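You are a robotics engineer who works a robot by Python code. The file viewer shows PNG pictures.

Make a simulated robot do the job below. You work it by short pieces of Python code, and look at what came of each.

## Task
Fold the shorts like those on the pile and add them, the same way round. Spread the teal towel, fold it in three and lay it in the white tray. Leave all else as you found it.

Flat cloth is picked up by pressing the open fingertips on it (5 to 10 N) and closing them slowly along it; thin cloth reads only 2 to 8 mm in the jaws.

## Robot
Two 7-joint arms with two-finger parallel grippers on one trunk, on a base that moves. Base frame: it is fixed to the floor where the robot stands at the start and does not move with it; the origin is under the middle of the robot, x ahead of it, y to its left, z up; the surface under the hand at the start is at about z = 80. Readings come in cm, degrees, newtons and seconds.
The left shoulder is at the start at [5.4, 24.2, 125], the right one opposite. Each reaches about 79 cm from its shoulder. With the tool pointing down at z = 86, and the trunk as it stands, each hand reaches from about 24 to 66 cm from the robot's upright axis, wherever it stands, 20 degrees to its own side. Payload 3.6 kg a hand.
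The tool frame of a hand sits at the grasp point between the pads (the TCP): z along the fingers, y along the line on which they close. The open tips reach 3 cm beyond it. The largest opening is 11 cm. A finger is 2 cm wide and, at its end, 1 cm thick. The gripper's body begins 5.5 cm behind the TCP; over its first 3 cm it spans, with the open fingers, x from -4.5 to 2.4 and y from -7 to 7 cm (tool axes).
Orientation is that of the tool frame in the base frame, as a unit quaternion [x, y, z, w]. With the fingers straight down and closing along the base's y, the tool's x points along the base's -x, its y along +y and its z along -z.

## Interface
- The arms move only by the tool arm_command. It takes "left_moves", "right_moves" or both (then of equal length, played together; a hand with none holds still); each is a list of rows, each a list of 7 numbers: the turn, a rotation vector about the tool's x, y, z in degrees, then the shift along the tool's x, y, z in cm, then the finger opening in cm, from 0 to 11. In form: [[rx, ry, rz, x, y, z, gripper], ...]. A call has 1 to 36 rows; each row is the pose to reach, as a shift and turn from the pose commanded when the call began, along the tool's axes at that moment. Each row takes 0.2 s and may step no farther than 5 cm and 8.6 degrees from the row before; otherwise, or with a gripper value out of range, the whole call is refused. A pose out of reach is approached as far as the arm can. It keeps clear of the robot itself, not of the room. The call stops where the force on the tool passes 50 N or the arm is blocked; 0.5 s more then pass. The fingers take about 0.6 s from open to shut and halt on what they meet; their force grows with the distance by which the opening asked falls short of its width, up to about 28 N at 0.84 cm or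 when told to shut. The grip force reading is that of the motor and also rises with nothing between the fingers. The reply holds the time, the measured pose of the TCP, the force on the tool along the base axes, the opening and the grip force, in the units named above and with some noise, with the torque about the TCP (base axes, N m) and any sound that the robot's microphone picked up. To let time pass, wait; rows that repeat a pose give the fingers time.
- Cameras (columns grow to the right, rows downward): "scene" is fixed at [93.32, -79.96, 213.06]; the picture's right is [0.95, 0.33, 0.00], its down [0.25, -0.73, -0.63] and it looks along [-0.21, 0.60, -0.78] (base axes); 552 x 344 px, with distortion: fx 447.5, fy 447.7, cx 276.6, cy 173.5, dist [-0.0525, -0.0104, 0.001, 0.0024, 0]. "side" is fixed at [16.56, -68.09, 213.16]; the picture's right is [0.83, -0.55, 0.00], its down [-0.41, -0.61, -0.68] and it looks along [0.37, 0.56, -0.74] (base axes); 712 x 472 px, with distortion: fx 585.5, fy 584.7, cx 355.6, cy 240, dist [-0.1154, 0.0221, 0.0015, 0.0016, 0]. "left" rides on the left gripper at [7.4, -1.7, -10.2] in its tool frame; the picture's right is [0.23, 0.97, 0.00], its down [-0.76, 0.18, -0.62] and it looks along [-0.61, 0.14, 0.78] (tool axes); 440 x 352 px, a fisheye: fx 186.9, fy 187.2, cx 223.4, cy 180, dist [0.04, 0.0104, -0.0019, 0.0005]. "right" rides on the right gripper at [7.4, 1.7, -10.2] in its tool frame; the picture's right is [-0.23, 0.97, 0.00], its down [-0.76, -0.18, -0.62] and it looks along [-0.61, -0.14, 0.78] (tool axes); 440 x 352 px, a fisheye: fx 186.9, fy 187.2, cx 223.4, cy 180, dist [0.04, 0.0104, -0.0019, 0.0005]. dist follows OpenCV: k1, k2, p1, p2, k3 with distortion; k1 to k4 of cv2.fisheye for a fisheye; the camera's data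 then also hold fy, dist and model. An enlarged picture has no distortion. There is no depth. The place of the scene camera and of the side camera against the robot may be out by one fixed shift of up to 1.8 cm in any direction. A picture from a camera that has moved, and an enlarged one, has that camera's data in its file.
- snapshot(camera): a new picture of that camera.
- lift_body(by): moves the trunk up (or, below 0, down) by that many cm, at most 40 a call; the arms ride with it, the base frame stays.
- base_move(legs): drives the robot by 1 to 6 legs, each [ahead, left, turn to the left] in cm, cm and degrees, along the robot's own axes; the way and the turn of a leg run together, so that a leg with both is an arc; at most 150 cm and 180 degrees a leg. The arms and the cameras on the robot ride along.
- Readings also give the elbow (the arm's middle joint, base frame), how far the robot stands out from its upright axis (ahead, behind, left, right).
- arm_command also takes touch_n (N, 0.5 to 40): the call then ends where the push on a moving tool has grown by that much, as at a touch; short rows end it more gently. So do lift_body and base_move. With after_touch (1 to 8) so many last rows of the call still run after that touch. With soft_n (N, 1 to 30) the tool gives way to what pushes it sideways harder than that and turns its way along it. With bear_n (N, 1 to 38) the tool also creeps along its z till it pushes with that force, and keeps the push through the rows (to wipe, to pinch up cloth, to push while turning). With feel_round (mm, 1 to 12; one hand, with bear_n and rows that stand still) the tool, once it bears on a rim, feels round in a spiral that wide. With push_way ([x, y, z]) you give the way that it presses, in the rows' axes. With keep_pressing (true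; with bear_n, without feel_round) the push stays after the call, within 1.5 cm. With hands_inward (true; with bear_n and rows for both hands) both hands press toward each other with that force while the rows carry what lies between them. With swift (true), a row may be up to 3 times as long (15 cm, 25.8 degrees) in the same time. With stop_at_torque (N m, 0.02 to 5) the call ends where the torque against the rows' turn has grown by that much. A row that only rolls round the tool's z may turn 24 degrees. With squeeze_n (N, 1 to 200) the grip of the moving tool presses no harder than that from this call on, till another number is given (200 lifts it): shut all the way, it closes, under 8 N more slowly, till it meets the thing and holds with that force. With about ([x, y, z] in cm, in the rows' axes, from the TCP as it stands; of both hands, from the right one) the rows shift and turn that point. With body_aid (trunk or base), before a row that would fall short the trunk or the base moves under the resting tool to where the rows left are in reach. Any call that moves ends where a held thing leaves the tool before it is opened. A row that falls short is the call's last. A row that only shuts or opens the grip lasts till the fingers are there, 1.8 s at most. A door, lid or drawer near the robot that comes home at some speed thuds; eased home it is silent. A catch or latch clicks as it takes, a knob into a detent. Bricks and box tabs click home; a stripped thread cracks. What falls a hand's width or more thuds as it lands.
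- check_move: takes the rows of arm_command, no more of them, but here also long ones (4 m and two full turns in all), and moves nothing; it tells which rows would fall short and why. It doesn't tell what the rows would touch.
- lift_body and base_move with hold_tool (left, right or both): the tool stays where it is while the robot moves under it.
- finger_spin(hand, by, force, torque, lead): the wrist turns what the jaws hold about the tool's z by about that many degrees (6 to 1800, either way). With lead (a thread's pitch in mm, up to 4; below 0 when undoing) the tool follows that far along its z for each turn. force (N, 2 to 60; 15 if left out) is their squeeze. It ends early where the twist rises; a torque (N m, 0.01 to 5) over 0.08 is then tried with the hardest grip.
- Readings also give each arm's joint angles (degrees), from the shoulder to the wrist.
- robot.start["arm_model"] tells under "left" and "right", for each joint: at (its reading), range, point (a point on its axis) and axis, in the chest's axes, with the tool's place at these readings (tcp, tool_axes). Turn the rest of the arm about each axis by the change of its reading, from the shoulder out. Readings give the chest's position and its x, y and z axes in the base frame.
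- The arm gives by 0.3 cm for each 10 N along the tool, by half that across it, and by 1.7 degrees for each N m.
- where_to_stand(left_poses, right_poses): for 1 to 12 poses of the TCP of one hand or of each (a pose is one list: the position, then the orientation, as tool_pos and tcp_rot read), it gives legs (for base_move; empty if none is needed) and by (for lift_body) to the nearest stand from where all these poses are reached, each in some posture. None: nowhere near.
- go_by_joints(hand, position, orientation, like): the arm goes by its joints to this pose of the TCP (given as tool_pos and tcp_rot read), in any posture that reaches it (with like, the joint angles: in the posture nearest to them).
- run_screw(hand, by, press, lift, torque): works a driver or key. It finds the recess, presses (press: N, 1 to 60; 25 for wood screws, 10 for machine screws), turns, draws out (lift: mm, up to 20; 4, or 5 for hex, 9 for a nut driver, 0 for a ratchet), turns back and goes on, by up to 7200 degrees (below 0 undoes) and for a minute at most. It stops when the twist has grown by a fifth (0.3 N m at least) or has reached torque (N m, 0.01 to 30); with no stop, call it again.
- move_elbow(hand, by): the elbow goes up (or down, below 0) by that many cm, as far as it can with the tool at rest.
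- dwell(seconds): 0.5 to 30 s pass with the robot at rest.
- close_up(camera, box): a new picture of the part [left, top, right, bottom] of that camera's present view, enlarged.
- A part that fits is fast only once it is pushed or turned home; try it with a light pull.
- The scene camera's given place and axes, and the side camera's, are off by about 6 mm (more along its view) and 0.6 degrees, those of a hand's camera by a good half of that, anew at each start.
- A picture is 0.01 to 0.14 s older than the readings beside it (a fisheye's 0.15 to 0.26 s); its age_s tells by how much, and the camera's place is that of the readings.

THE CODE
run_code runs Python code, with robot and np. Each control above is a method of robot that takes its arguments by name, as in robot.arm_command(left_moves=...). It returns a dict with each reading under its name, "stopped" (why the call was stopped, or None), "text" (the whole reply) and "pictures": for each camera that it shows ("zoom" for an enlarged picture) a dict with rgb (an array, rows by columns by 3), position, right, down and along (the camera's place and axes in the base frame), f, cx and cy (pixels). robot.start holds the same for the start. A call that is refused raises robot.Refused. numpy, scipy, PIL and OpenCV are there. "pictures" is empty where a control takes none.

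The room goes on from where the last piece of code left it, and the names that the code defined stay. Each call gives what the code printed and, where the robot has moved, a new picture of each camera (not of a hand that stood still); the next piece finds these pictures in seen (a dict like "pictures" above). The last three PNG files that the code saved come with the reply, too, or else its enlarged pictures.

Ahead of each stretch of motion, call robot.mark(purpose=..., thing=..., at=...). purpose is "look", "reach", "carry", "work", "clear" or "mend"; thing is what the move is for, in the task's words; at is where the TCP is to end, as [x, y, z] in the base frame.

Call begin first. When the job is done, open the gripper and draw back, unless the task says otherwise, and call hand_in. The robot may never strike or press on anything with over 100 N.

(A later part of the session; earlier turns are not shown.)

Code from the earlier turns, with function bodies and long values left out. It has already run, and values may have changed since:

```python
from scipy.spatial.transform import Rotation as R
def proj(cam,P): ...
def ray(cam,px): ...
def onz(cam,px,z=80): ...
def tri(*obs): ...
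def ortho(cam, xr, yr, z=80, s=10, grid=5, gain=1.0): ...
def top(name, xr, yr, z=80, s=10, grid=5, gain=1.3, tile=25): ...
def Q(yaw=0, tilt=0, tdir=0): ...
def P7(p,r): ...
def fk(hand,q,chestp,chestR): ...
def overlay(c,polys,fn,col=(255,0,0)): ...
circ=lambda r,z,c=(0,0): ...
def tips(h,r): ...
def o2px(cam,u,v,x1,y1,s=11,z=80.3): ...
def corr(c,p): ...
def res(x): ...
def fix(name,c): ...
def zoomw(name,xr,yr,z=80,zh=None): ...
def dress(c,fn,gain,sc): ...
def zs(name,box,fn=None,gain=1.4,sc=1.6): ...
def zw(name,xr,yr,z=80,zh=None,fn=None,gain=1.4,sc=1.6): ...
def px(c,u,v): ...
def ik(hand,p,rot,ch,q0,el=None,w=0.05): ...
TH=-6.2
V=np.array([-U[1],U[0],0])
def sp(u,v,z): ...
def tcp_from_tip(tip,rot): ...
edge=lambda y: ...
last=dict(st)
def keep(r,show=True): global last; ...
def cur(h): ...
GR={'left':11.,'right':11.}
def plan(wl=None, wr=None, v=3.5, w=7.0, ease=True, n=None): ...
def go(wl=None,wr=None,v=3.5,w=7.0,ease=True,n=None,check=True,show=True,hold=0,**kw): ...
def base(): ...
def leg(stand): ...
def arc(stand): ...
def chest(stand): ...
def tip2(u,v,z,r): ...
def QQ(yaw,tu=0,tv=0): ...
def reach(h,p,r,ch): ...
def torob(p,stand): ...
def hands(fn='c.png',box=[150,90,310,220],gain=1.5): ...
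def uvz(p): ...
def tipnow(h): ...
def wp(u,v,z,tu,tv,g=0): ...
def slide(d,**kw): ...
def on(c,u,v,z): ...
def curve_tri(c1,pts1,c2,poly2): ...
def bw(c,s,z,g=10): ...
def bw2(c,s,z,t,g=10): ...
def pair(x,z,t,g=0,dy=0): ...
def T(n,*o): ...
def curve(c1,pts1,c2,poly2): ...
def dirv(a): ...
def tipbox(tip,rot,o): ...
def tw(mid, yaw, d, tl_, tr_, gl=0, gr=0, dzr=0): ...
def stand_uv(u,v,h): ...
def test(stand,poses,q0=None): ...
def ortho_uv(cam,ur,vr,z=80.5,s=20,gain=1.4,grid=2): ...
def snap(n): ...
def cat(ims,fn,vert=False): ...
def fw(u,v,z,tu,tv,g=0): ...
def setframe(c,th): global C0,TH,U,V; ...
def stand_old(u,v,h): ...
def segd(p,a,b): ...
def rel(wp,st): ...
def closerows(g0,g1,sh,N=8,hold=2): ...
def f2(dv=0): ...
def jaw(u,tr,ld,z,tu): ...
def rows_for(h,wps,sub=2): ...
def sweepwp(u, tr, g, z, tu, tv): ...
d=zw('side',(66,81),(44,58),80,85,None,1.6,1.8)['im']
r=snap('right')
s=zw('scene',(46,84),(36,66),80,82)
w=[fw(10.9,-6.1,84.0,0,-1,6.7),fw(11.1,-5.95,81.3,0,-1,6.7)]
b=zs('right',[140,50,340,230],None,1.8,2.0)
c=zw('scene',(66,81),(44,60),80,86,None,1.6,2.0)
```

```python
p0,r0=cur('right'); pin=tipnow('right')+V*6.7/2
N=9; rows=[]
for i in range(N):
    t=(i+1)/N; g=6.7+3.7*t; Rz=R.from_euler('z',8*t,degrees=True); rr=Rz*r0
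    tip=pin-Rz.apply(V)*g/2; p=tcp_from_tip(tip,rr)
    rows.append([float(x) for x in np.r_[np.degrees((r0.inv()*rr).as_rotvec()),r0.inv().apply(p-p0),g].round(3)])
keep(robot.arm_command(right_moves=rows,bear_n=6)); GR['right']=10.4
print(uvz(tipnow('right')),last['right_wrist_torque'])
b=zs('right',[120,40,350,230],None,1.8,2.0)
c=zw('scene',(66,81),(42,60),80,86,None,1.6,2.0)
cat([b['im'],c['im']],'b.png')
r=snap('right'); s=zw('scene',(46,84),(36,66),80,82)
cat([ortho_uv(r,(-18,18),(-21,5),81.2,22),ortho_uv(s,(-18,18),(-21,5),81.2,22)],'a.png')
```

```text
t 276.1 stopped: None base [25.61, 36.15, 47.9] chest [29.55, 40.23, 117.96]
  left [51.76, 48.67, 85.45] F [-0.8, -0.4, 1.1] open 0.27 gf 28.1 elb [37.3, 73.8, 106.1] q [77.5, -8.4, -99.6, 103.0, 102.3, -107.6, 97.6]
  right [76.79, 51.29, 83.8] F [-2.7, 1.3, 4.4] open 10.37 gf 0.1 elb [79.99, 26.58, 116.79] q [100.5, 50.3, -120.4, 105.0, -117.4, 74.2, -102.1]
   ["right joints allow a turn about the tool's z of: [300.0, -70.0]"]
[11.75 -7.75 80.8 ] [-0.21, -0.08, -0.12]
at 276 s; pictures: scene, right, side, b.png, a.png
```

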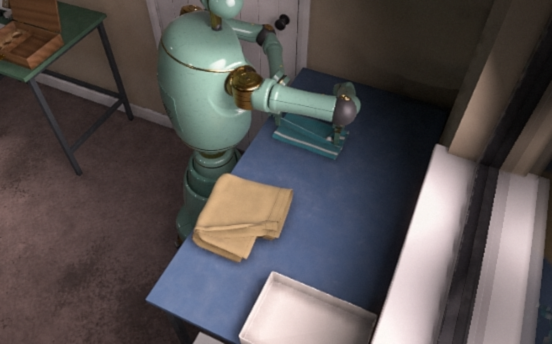

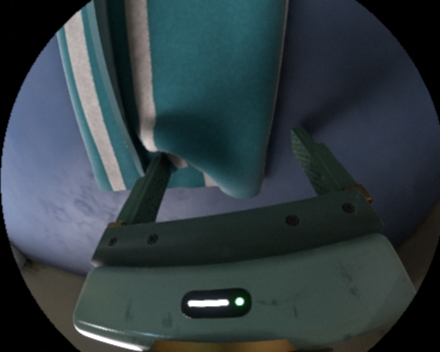

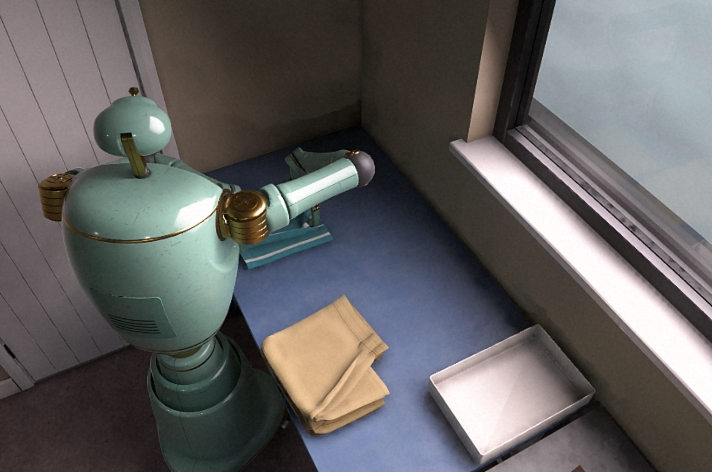

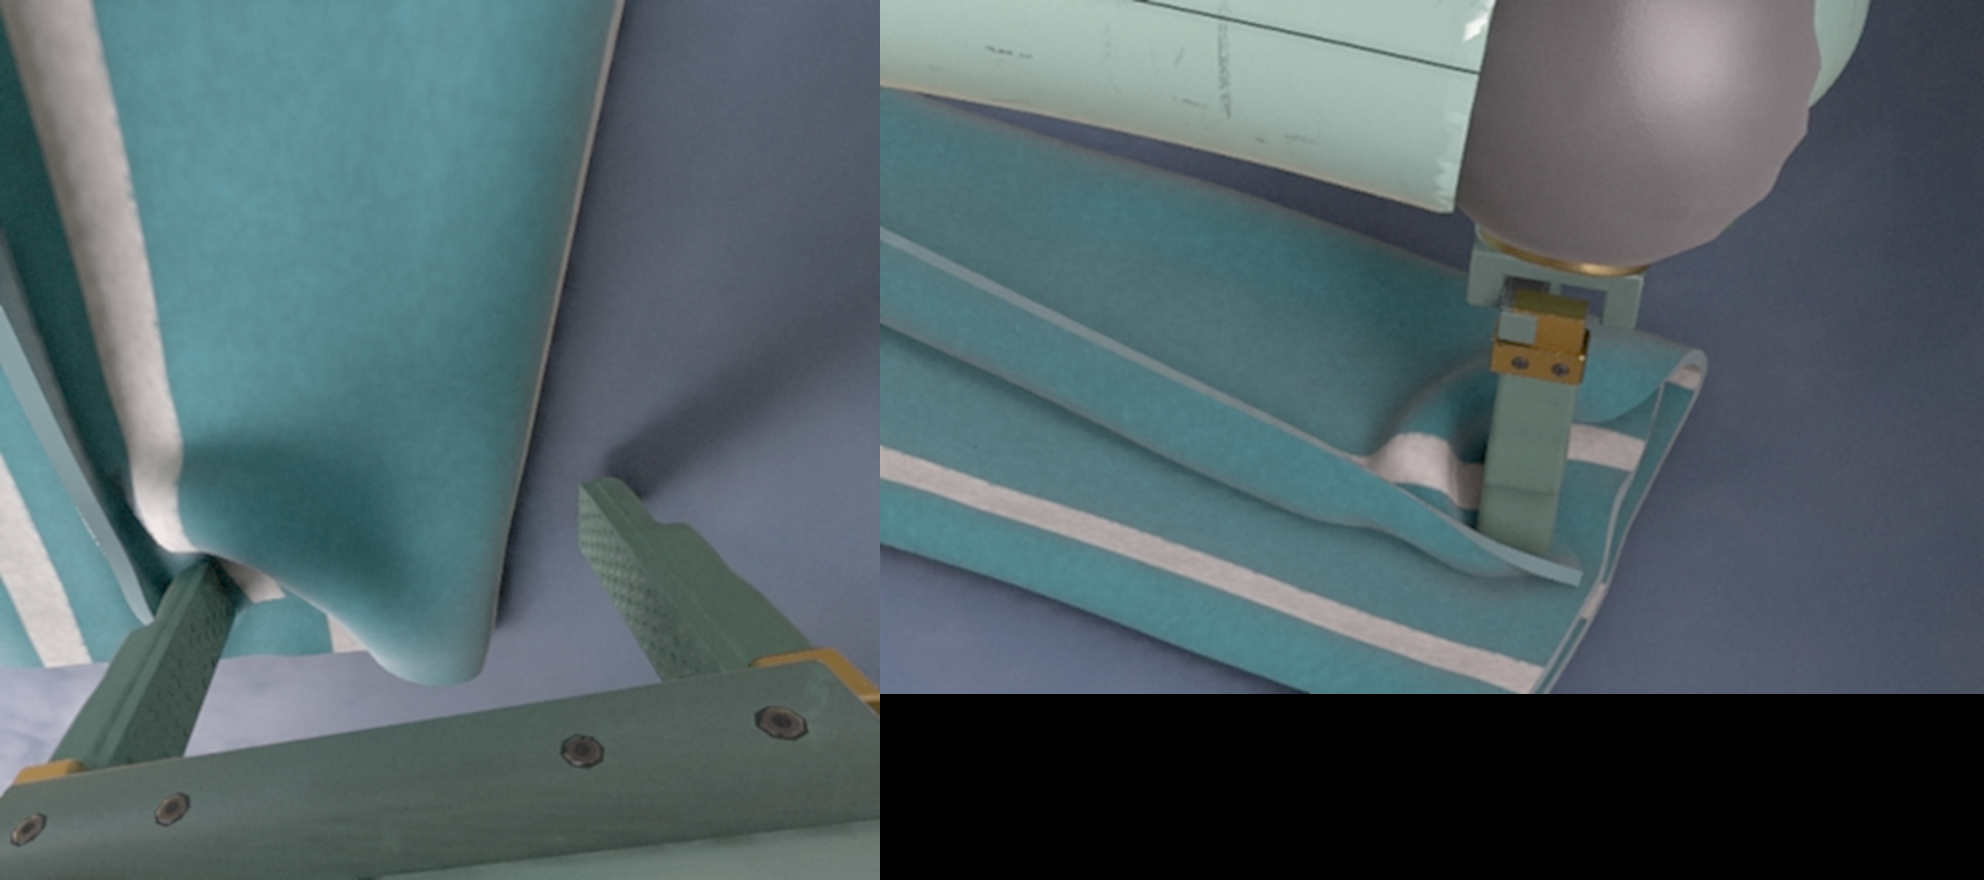

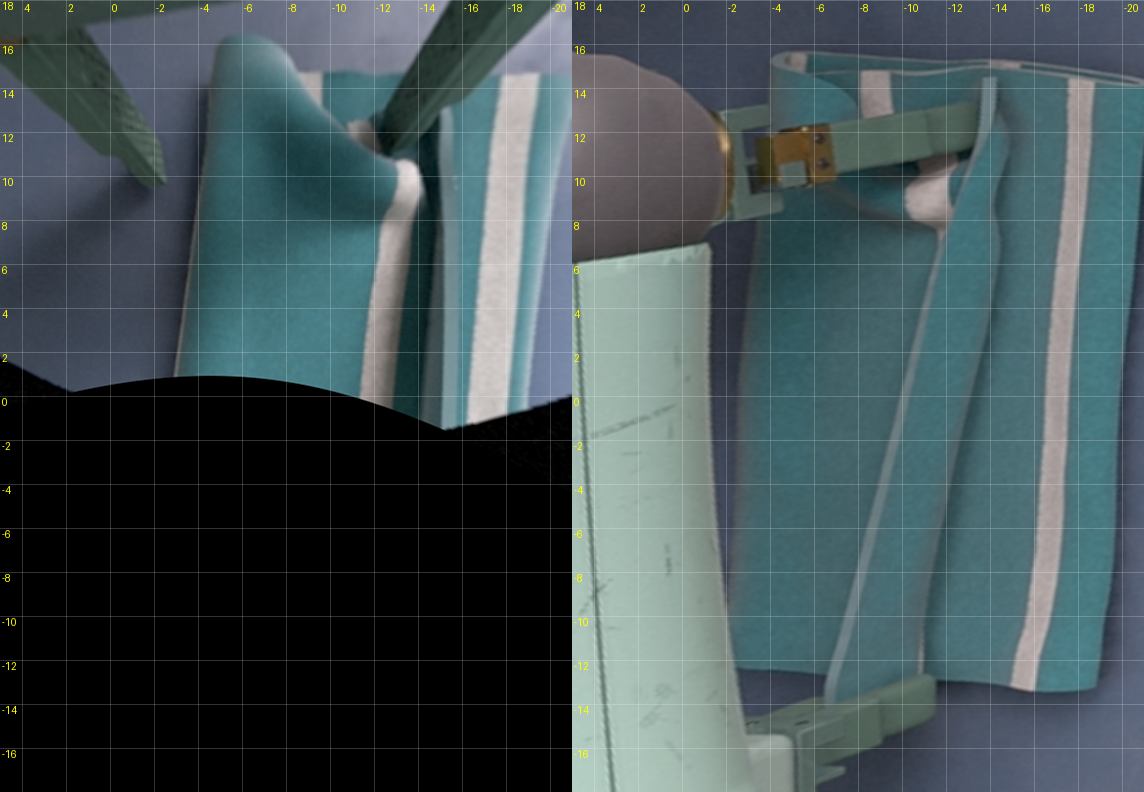

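```python
def fy(u,v,z,yaw,tv,g):
    r=R.from_euler('z',yaw,degrees=True)*QQ(TH,0,tv); return (tcp_from_tip(sp(u,v,z),r),r,g)
w=[fy(11.8,-7.9,83.4,7,-1,10.0),fy(12.1,-14.0,83.9,-2,-5,5.0),fy(12.2,-15.55,83.0,-5,-7,4),fy(12.2,-15.55,81.3,-5,-7,4)]
robot.mark(purpose="mend",thing="teal towel",at=[float(x) for x in w[-1][0]])
go(None,w,v=1.4,w=5)
print(uvz(tipnow('right')),last['right_wrist_torque'])
b=zs('right',[150,60,330,230],None,1.8,2.0)
c=zw('scene',(60,82),(38,56),80,86,None,1.6,2.0)
cat([b['im'],c['im']],'b.png')
```

```text
t 278.7 stopped: None base [25.61, 36.15, 47.9] chest [29.53, 40.21, 117.97]
  left [51.72, 48.65, 85.47] F [-1.3, -0.2, 1.1] open 0.27 gf 28.4 elb [37.3, 73.82, 106.24] q [77.5, -8.4, -99.7, 103.0, 102.3, -107.6, 97.6]
  right [77.05, 43.75, 84.21] F [-0.6, -1.1, 5.2] open 3.94 gf 0.0 elb [79.7, 20.8, 117.29] q [102.9, 60.8, -123.7, 112.8, -120.9, 80.1, -95.0]
   ["right joints allow a turn about the tool's z of: [280.0, -80.0]"]
[ 12.29 -15.55  81.23] [0.1, -0.1, 0.01]
at 279 s; pictures: scene, right, side, b.png
```

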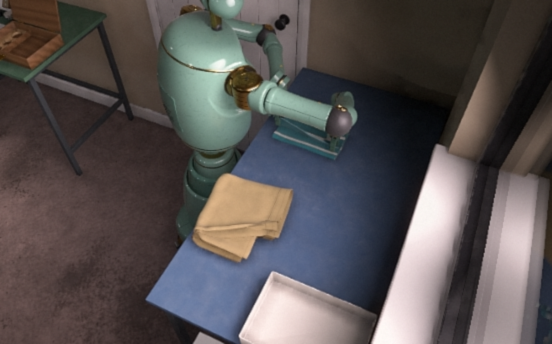

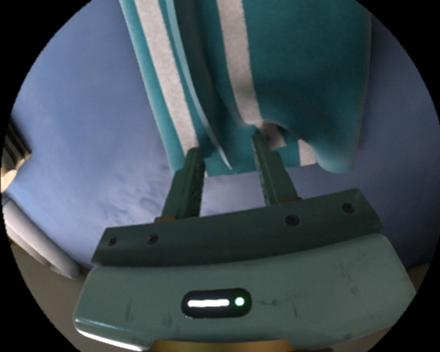

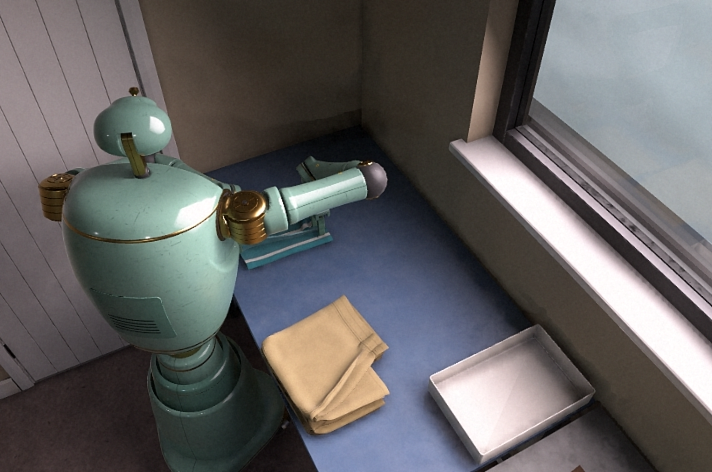

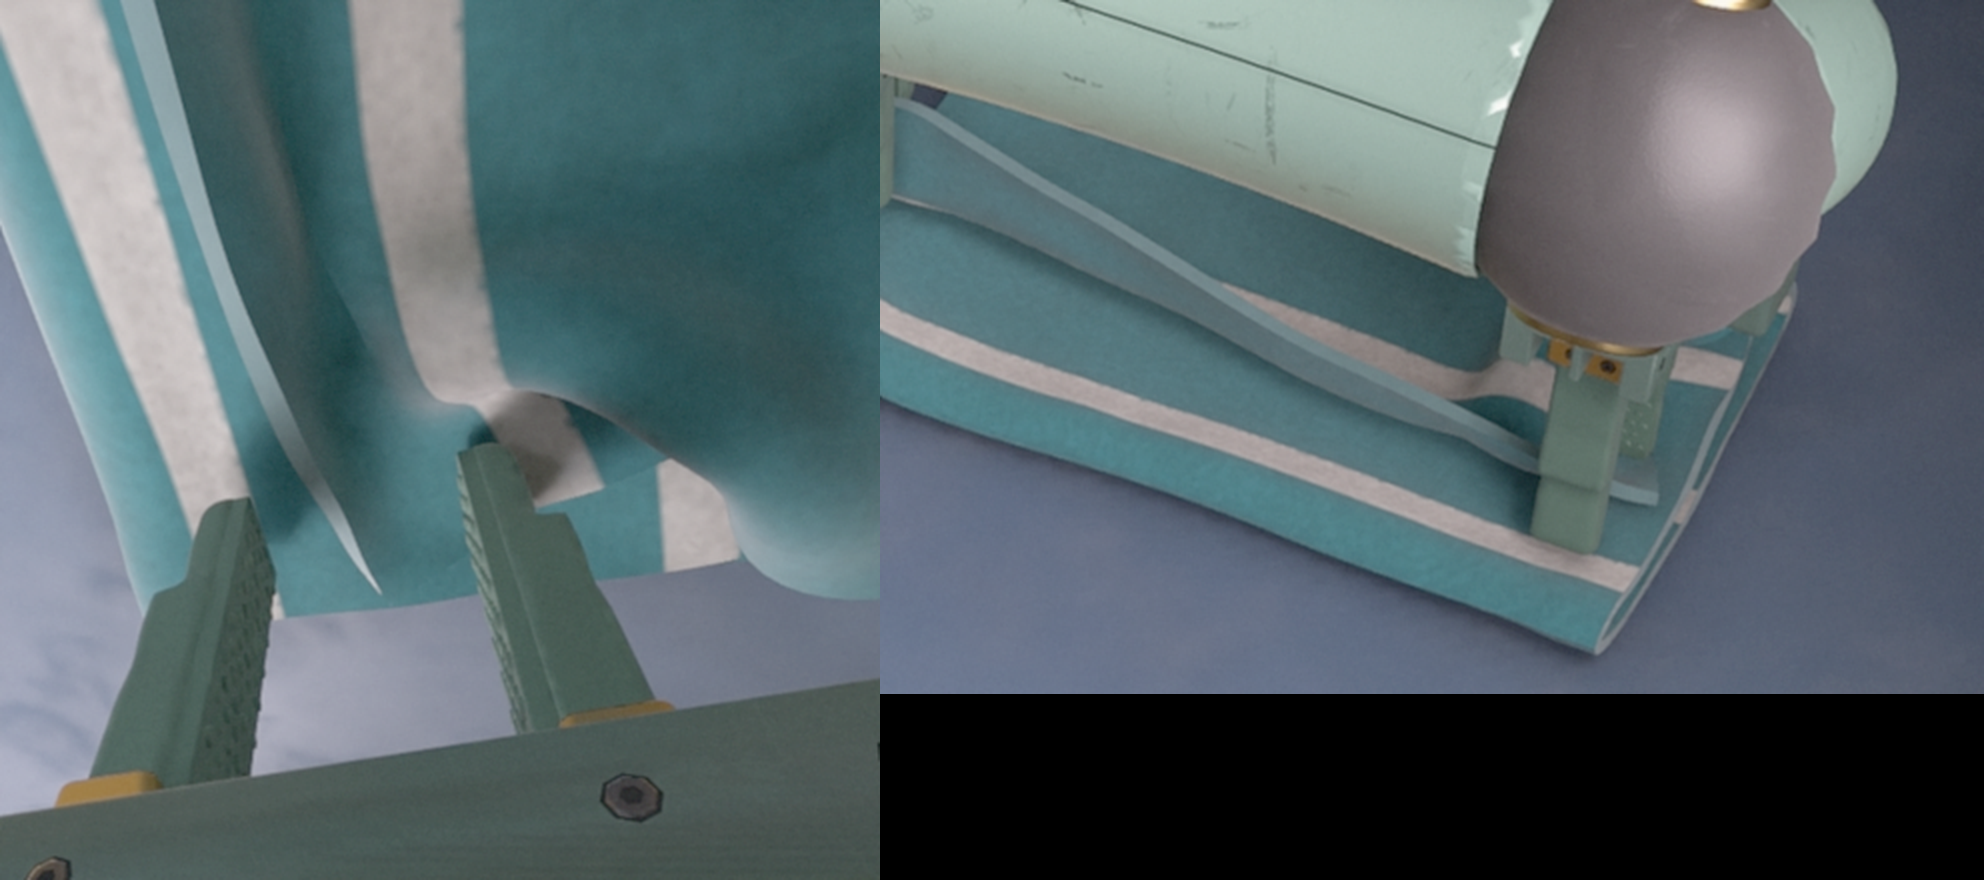

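```python
go([fw(-13.3,-8.3,85.6,0,0,0.1)],None,v=1.2)
b=zs('right',[150,60,330,230],None,1.8,2.0)
c=zw('scene',(60,82),(38,56),80,86,None,1.6,2.0)
cat([b['im'],c['im']],'b.png')
```

```text
t 280.3 stopped: None base [25.61, 36.15, 47.9] chest [29.55, 40.24, 117.9]
  left [51.76, 51.75, 88.56] F [-0.6, -0.7, 1.2] open 0.27 gf 27.9 elb [36.6, 76.3, 108.4] q [82.1, -4.2, -96.3, 106.7, 107.9, -110.0, 97.1]
  right [77.04, 43.76, 84.22] F [-1.1, -0.9, 5.8] open 3.98 gf 0.0 elb [79.71, 20.71, 117.29] q [103.1, 61.0, -123.7, 112.9, -120.9, 80.2, -95.1]
   ["left joints allow a turn about the tool's z of: [290.0, -80.0]"]
at 280 s; pictures: scene, left, side, b.png
```

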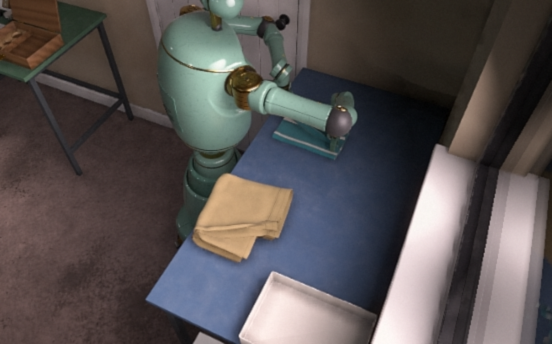

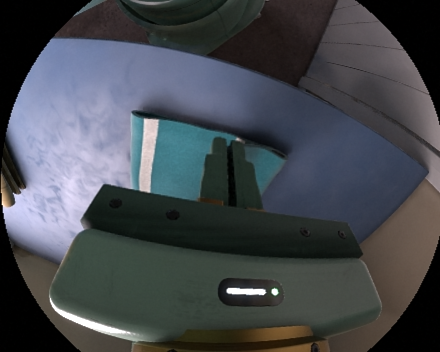

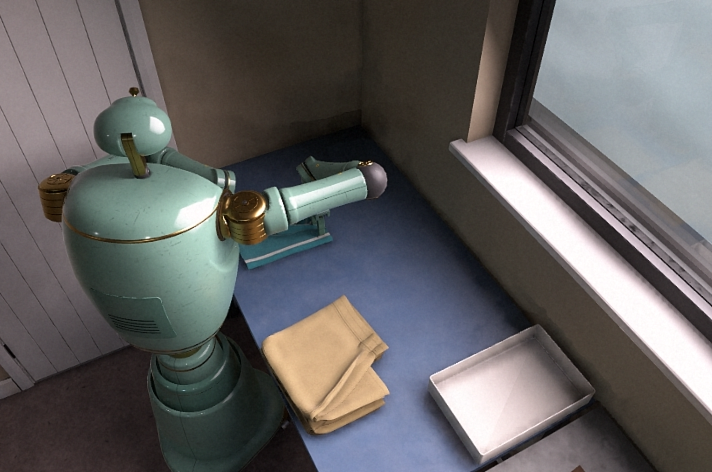

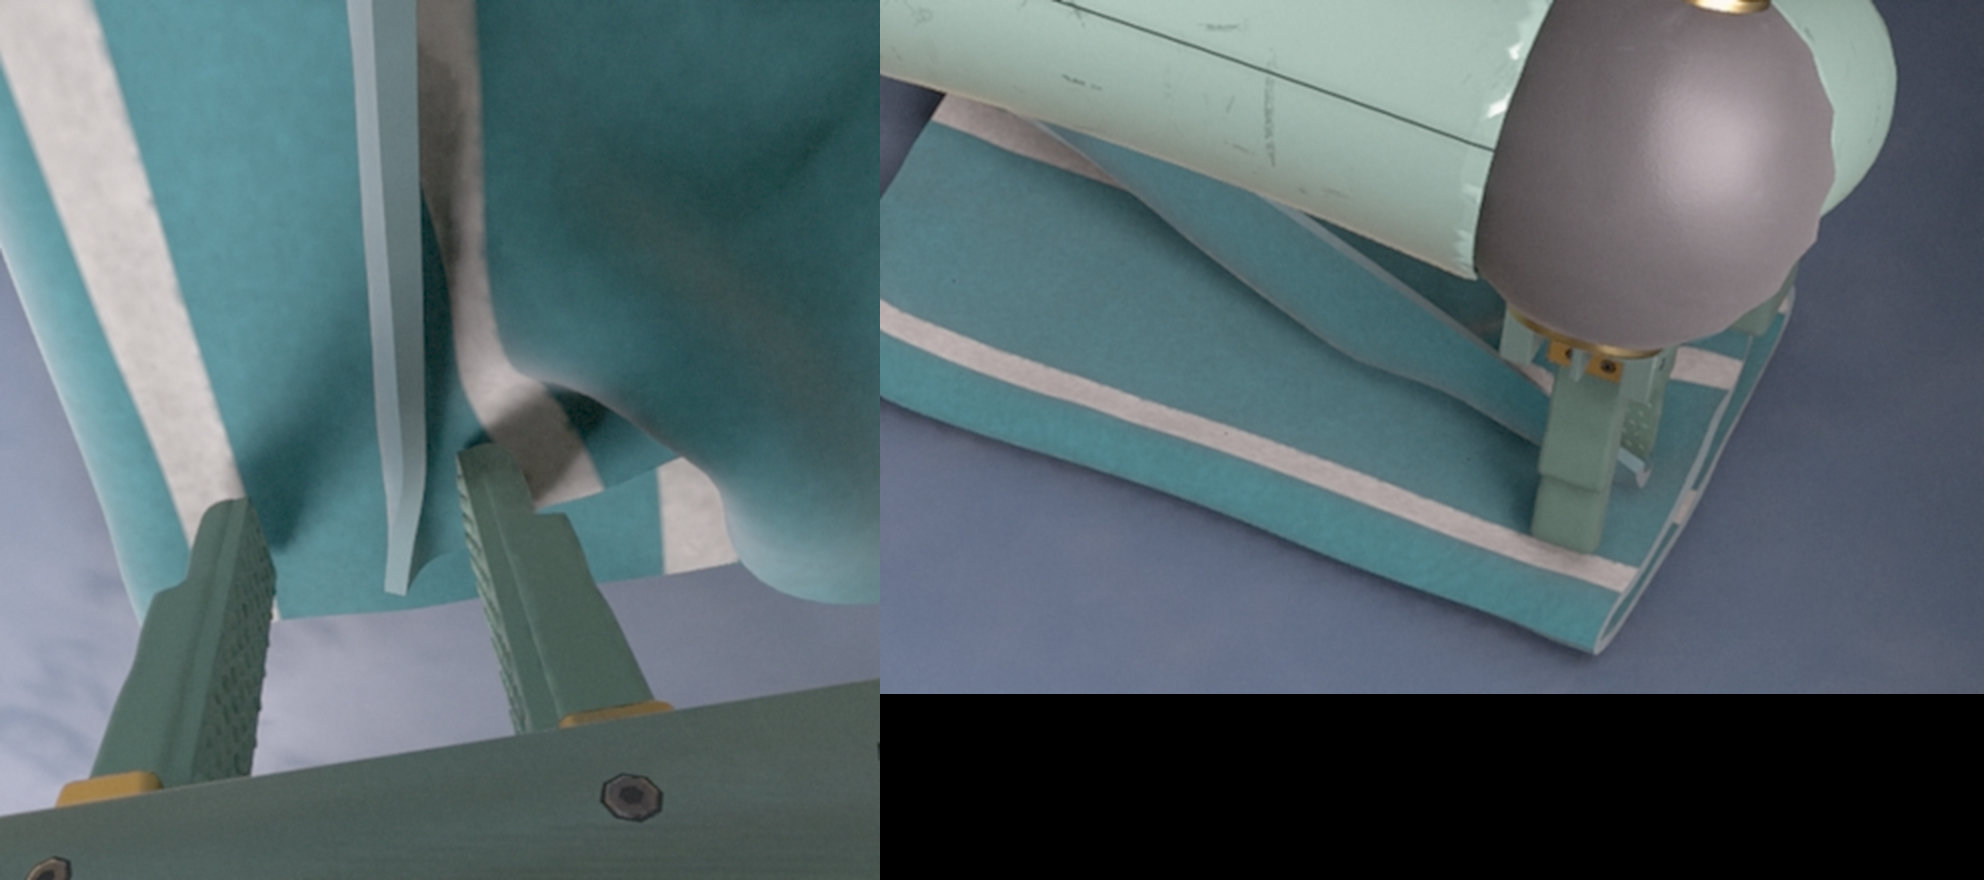

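```python
def jy(tr,g,ztr,tv=-7,yaw=-5): 
    d=R.from_euler('z',yaw,degrees=True).apply([0,-g/2,0])
    return fy(12.45+d[0],tr+d[1],ztr-g/2*np.sin(np.radians(tv)),yaw,tv,g)
w=[jy(-13.56,2.8,81.15),jy(-13.6,1.6,81.35),jy(-13.9,0.1,81.55)]
m={'right_moves':rows_for('right',w,2)}; m['right_moves']+=[m['right_moves'][-1]]
keep(robot.arm_command(**m)); GR['right']=0.1
print(uvz(tipnow('left')),uvz(tipnow('right')))
b=zs('right',[150,60,330,230],None,1.8,2.0)
c=zw('scene',(60,82),(38,56),80,86,None,1.6,2.0)
cat([b['im'],c['im']],'b.png')
r=snap('right'); l=snap('left'); s=zw('scene',(46,84),(34,66),80,82)
cat([ortho_uv(l,(-18,18),(-23,3),81.0,22),ortho_uv(r,(-18,18),(-23,3),81.0,22),ortho_uv(s,(-18,18),(-23,3),81.0,22)],'a.png')
```

```text
t 282.1 stopped: None base [25.61, 36.15, 47.9] chest [29.55, 40.25, 117.9]
  left [51.74, 51.76, 88.56] F [-1.6, -0.4, 1.1] open 0.27 gf 28.2 elb [36.6, 76.3, 108.4] q [82.1, -4.2, -96.3, 106.7, 107.9, -110.0, 97.1]
  right [77.24, 45.38, 84.48] F [-0.8, -0.7, 3.9] open 0.31 gf 25.3 elb [79.89, 22.42, 117.28] q [102.8, 58.0, -122.6, 110.7, -120.0, 81.0, -94.0]
   ["right joints allow a turn about the tool's z of: [280.0, -80.0]"]
[-13.31  -8.29  85.56] [ 12.43 -13.92  81.5 ]
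at 282 s; pictures: scene, right, side, b.png, a.png
```

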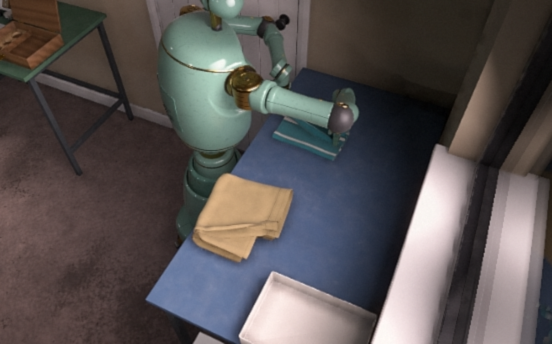

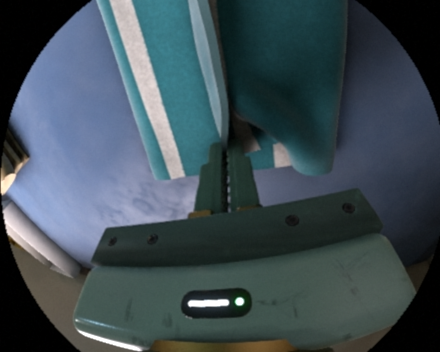

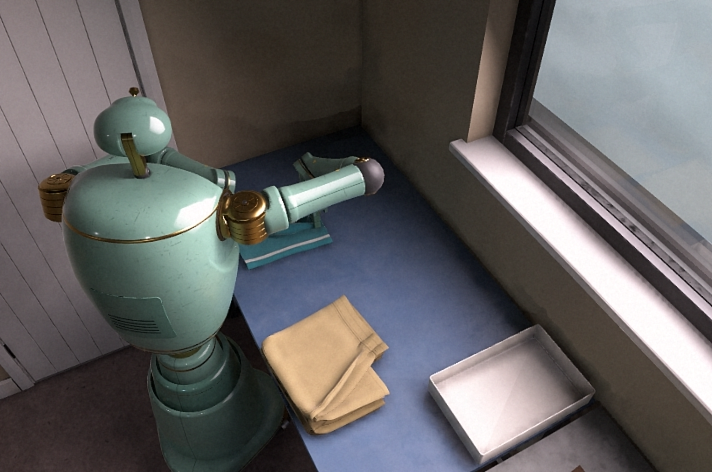

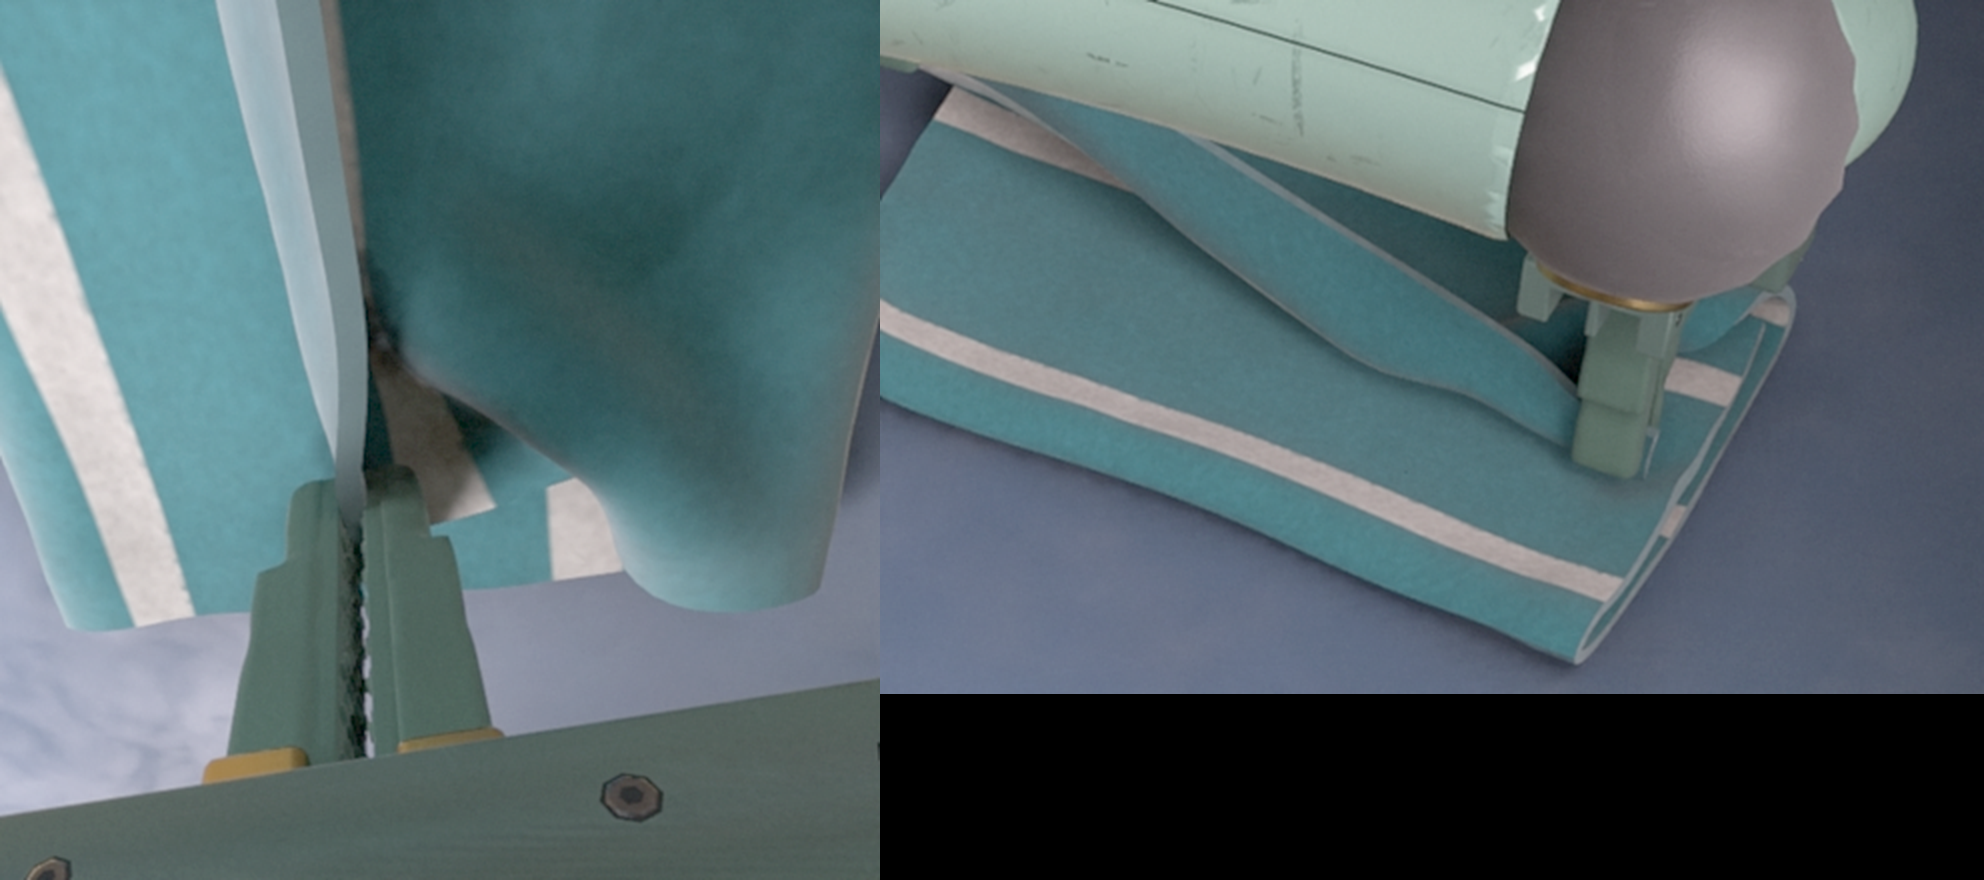

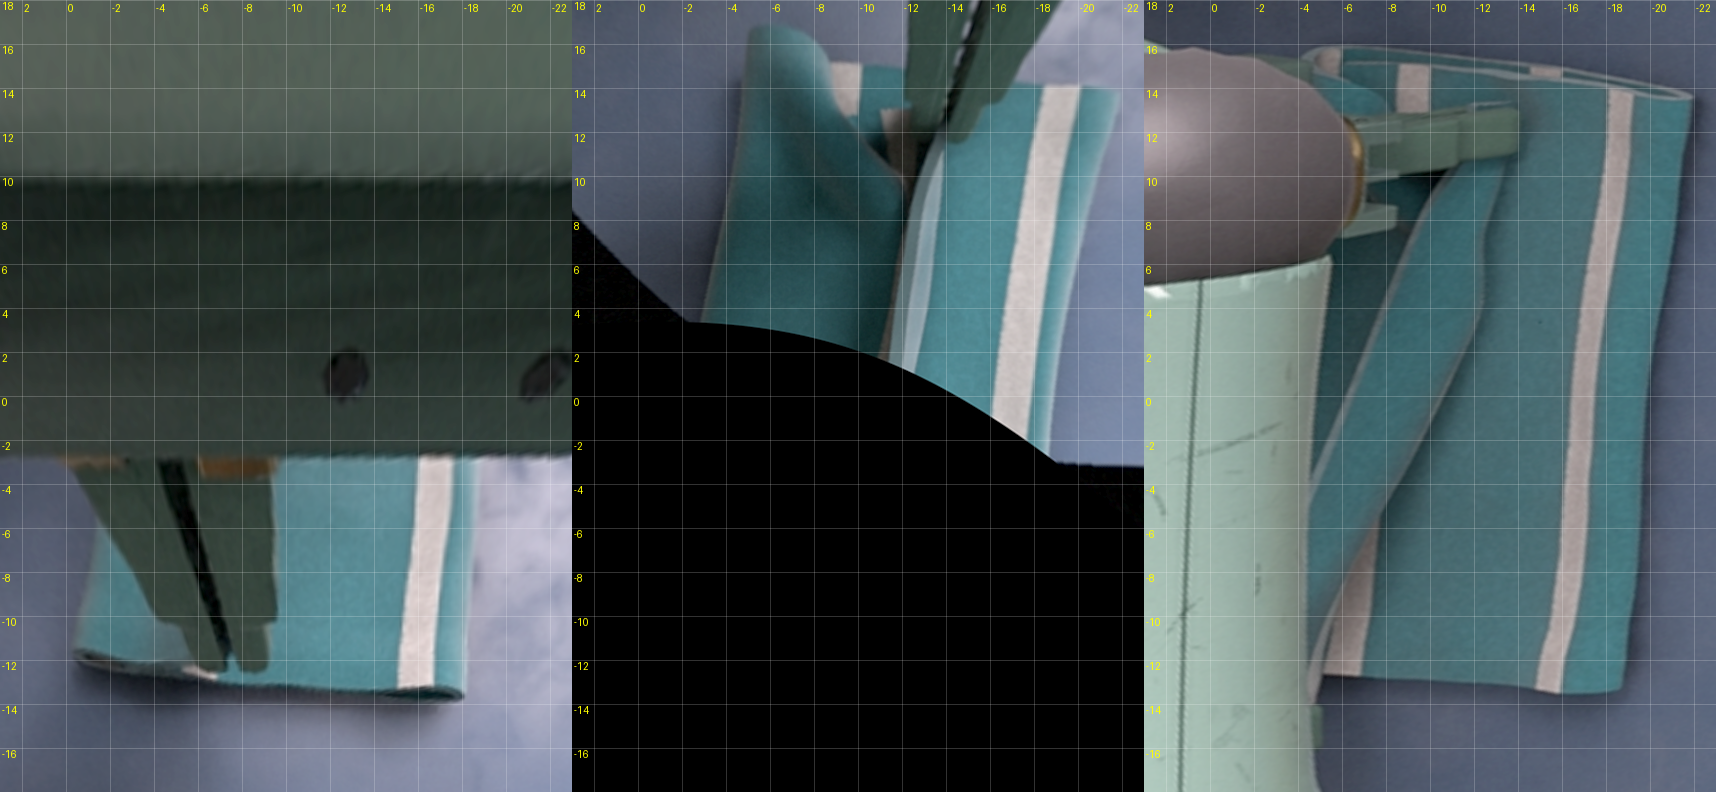

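```python
setframe(sp(1.3,-4.1,0),TH-7.0)
print(TH,uvz(tipnow('left')),uvz(tipnow('right')))
wl=[fw(-13.0,-5.2,86.3,0,0,0.1),fw(-12.8,-3.6,88.0,0,0,0.1)]
wr=[fw(12.8,-7.6,85.2,0,-3,0.1),fw(13.2,-4.6,88.5,0,0,0.1)]
robot.mark(purpose="work",thing="teal towel",at=[float(x) for x in fw(13.2,-10.6,82.3,0,0,0.1)[0]])
go(wl,wr,v=1.3,w=3)
print(uvz(tipnow('left')),uvz(tipnow('right')))
hands('b.png',[130,60,340,220],1.7)
c=zw('scene',(50,82),(38,62),80,88,None,1.6,2.2)['im']; c.save('c.png')
r=snap('right'); l=snap('left'); s=zw('scene',(46,84),(34,66),80,82)
cat([ortho_uv(l,(-18,18),(-20,6),81.0,22),ortho_uv(r,(-18,18),(-20,6),81.0,22),ortho_uv(s,(-18,18),(-20,6),81.0,22)],'a.png')
```

```text
-9.5 [-13.99  -5.94  85.56] [12.24 -8.39 81.5 ]
t 284.2 stopped: None base [25.61, 36.15, 47.9] chest [29.59, 40.25, 117.9]
  left [53.4, 53.9, 91.01] F [-1.9, -0.3, 1.7] open 0.27 gf 28.2 elb [36.41, 77.3, 110.01] q [84.9, -2.6, -92.8, 104.6, 112.6, -111.8, 86.6]
  right [78.82, 48.61, 91.38] F [-0.4, -0.5, 0.2] open 0.31 gf 25.0 elb [79.7, 21.21, 119.71] q [109.9, 60.2, -117.5, 111.6, -116.0, 84.8, -97.0]
   ["left joints allow a turn about the tool's z of: [280.0, -90.0]", "right joints allow a turn about the tool's z of: [280.0, -80.0]"]
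[-12.71  -3.57  88.01] [13.24 -4.6  88.38]
at 284 s; pictures: scene, right, left, side, b.png, c.png, a.png
```

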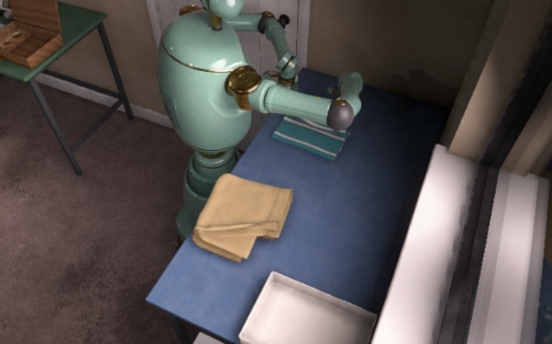

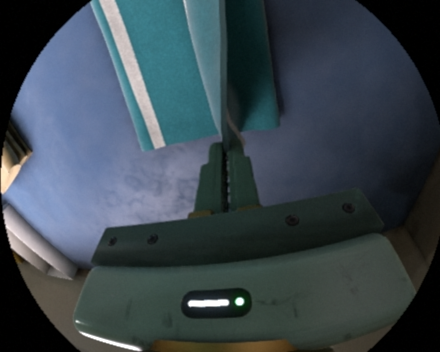

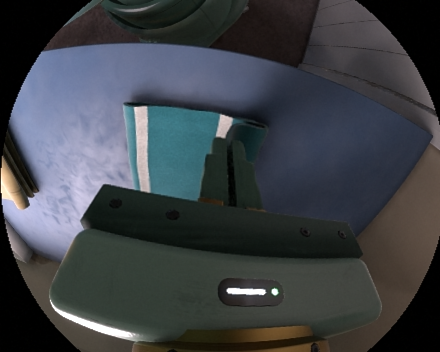

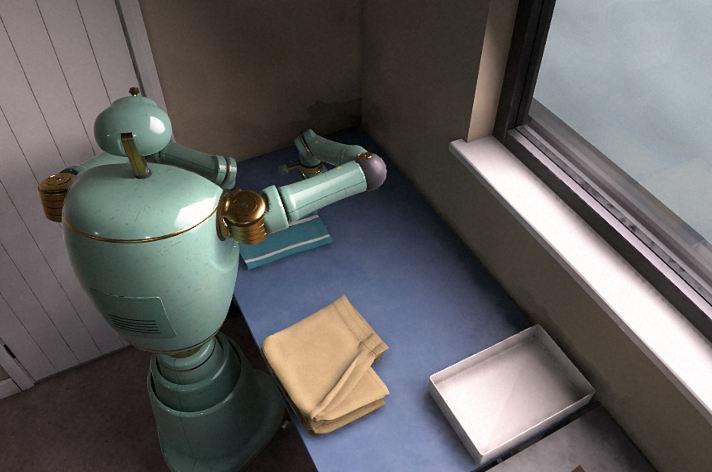

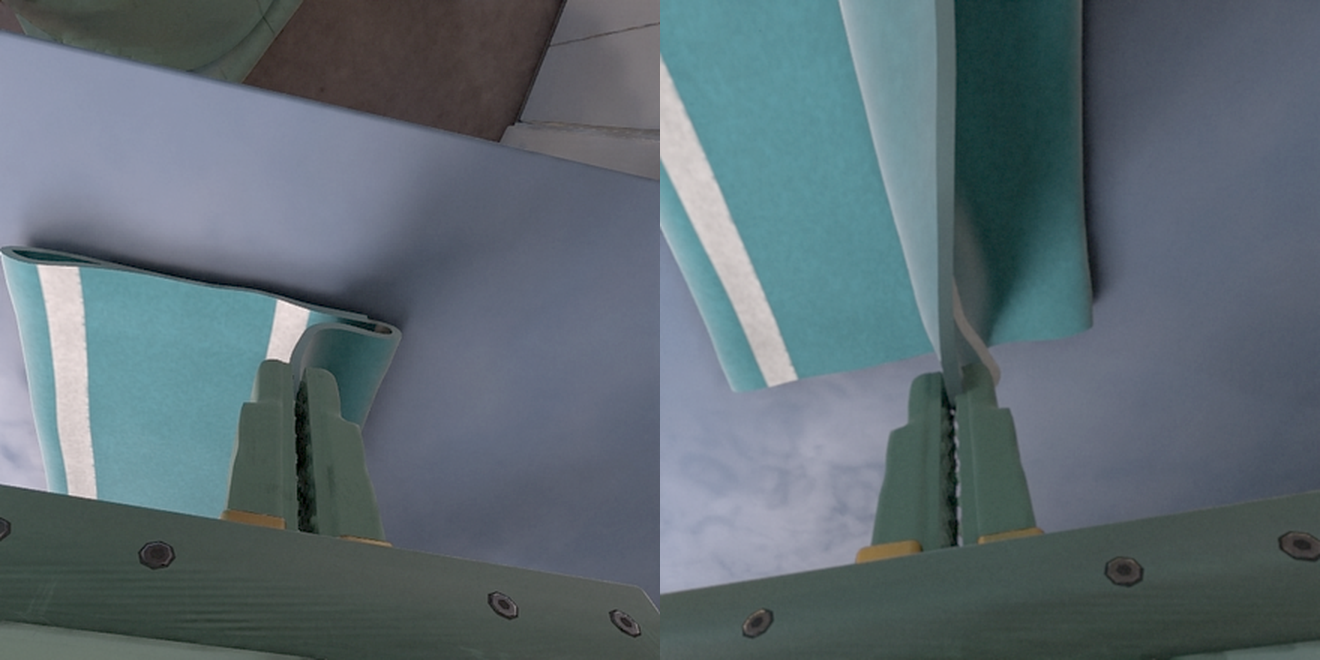

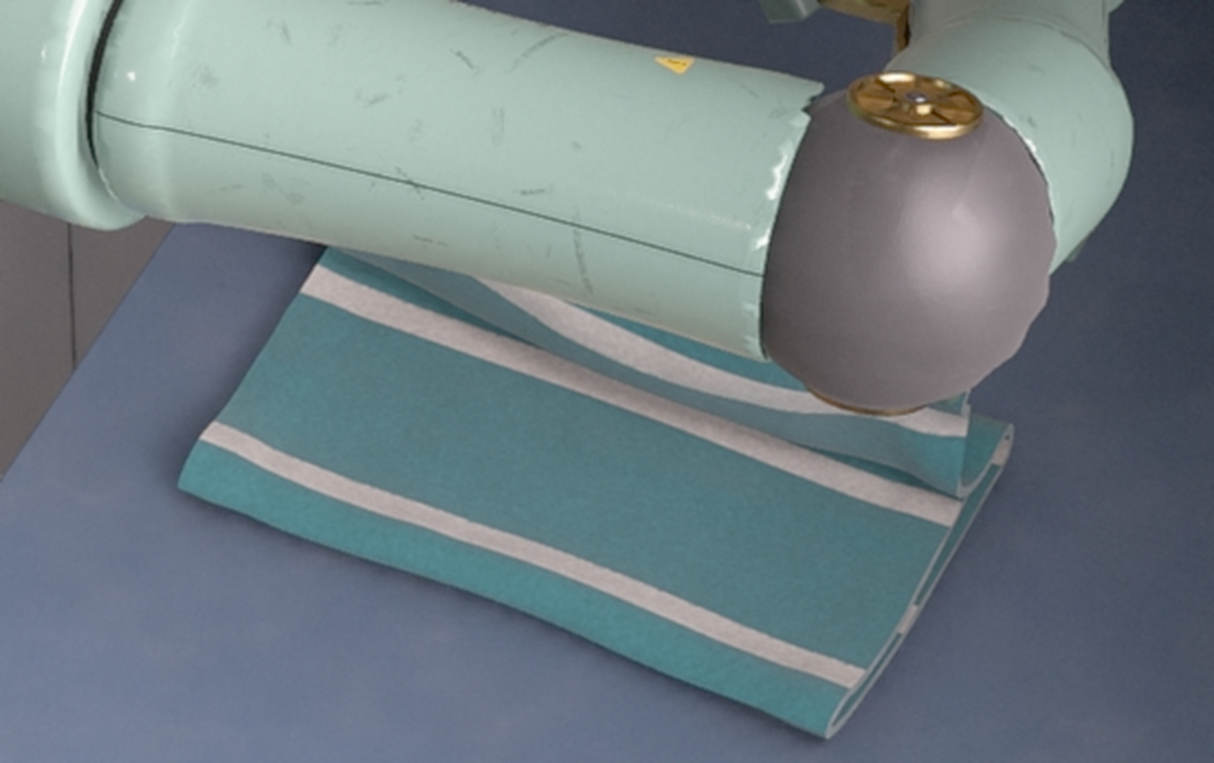

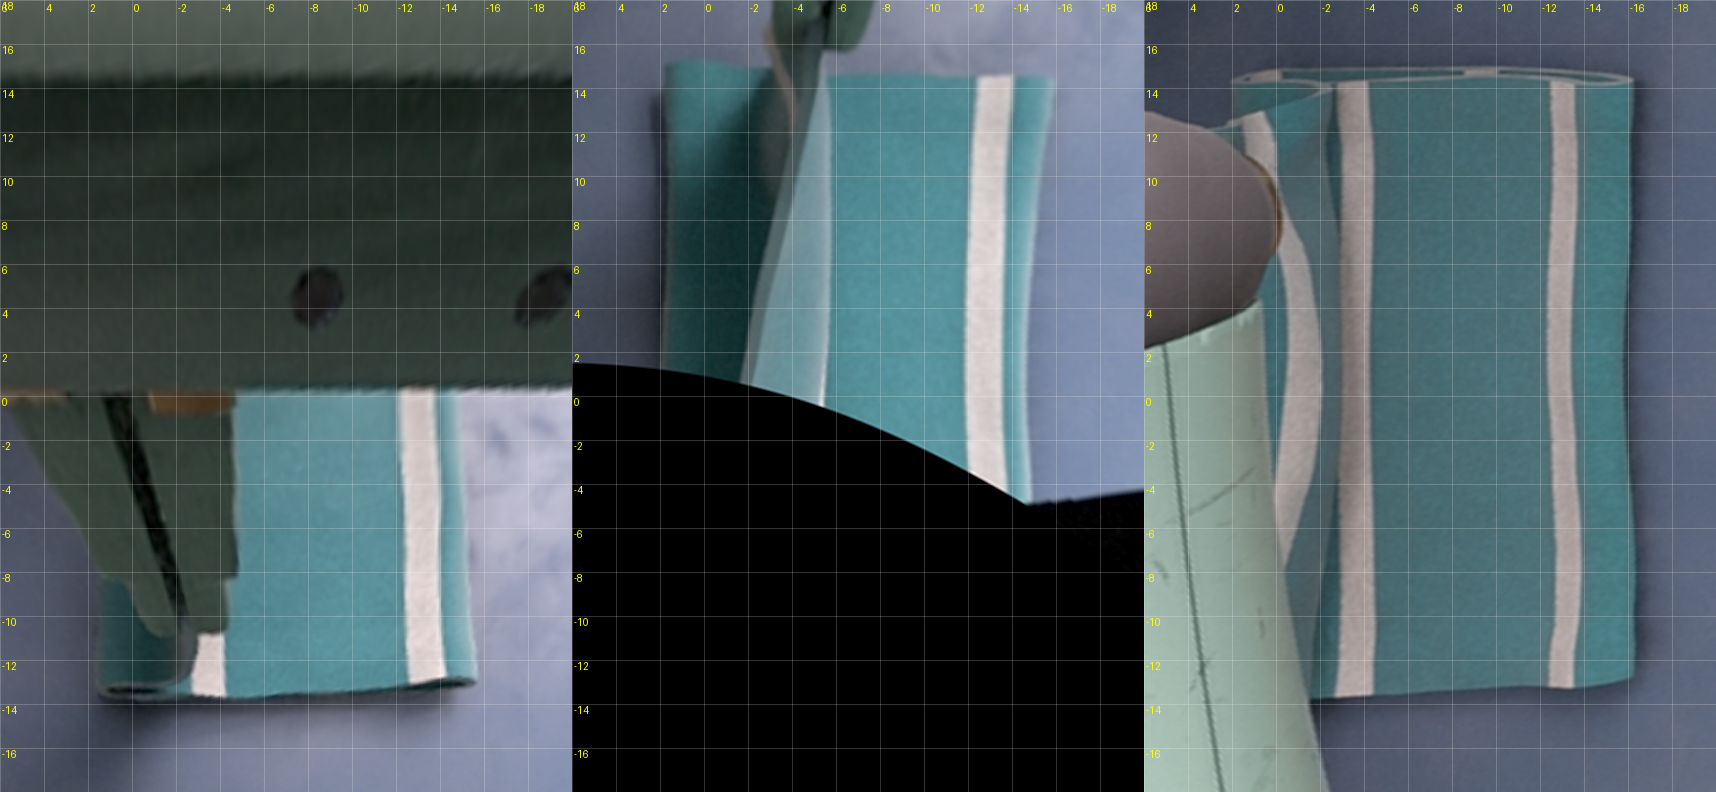

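```python
wl=[fw(-12.7,v,z,0,0,0.1) for v,z in [(-5.1,87.7),(-7.1,85.4),(-8.5,83.5),(-9.1,82.4)]]
wr=[fw(13.3,v,z,0,0,0.1) for v,z in [(-6.4,88.0),(-8.7,85.5),(-10.2,83.5),(-10.8,82.3)]]
go(wl,wr,v=1.1,w=3)
print(uvz(tipnow('left')),uvz(tipnow('right')))
hands('b.png',[130,60,340,220],1.7)
c=zw('scene',(50,82),(36,60),80,85,None,1.6,2.2)['im']; c.save('c.png')
r=snap('right'); l=snap('left'); s=zw('scene',(46,84),(34,66),80,82)
cat([ortho_uv(l,(-18,18),(-20,6),81.2,22),ortho_uv(r,(-18,18),(-20,6),81.2,22),ortho_uv(s,(-18,18),(-20,6),81.2,22)],'a.png')
```

```text
t 286.9 stopped: None base [25.61, 36.15, 47.9] chest [29.56, 40.23, 117.98]
  left [52.48, 48.37, 85.4] F [-1.7, -0.6, 2.0] open 0.27 gf 27.8 elb [37.71, 73.12, 105.99] q [76.9, -9.7, -99.1, 100.7, 102.8, -108.5, 89.8]
  right [77.87, 42.48, 85.28] F [-0.6, 0.0, 0.5] open 0.31 gf 24.7 elb [78.79, 16.7, 117.41] q [104.3, 68.6, -123.3, 117.2, -123.1, 75.8, -93.3]
   ["left joints allow a turn about the tool's z of: [270.0, -80.0]", "right joints allow a turn about the tool's z of: [270.0, -80.0]"]
[-12.7   -9.18  82.4 ] [ 13.32 -10.8   82.28]
at 287 s; pictures: scene, right, left, side, b.png, c.png, a.png
```

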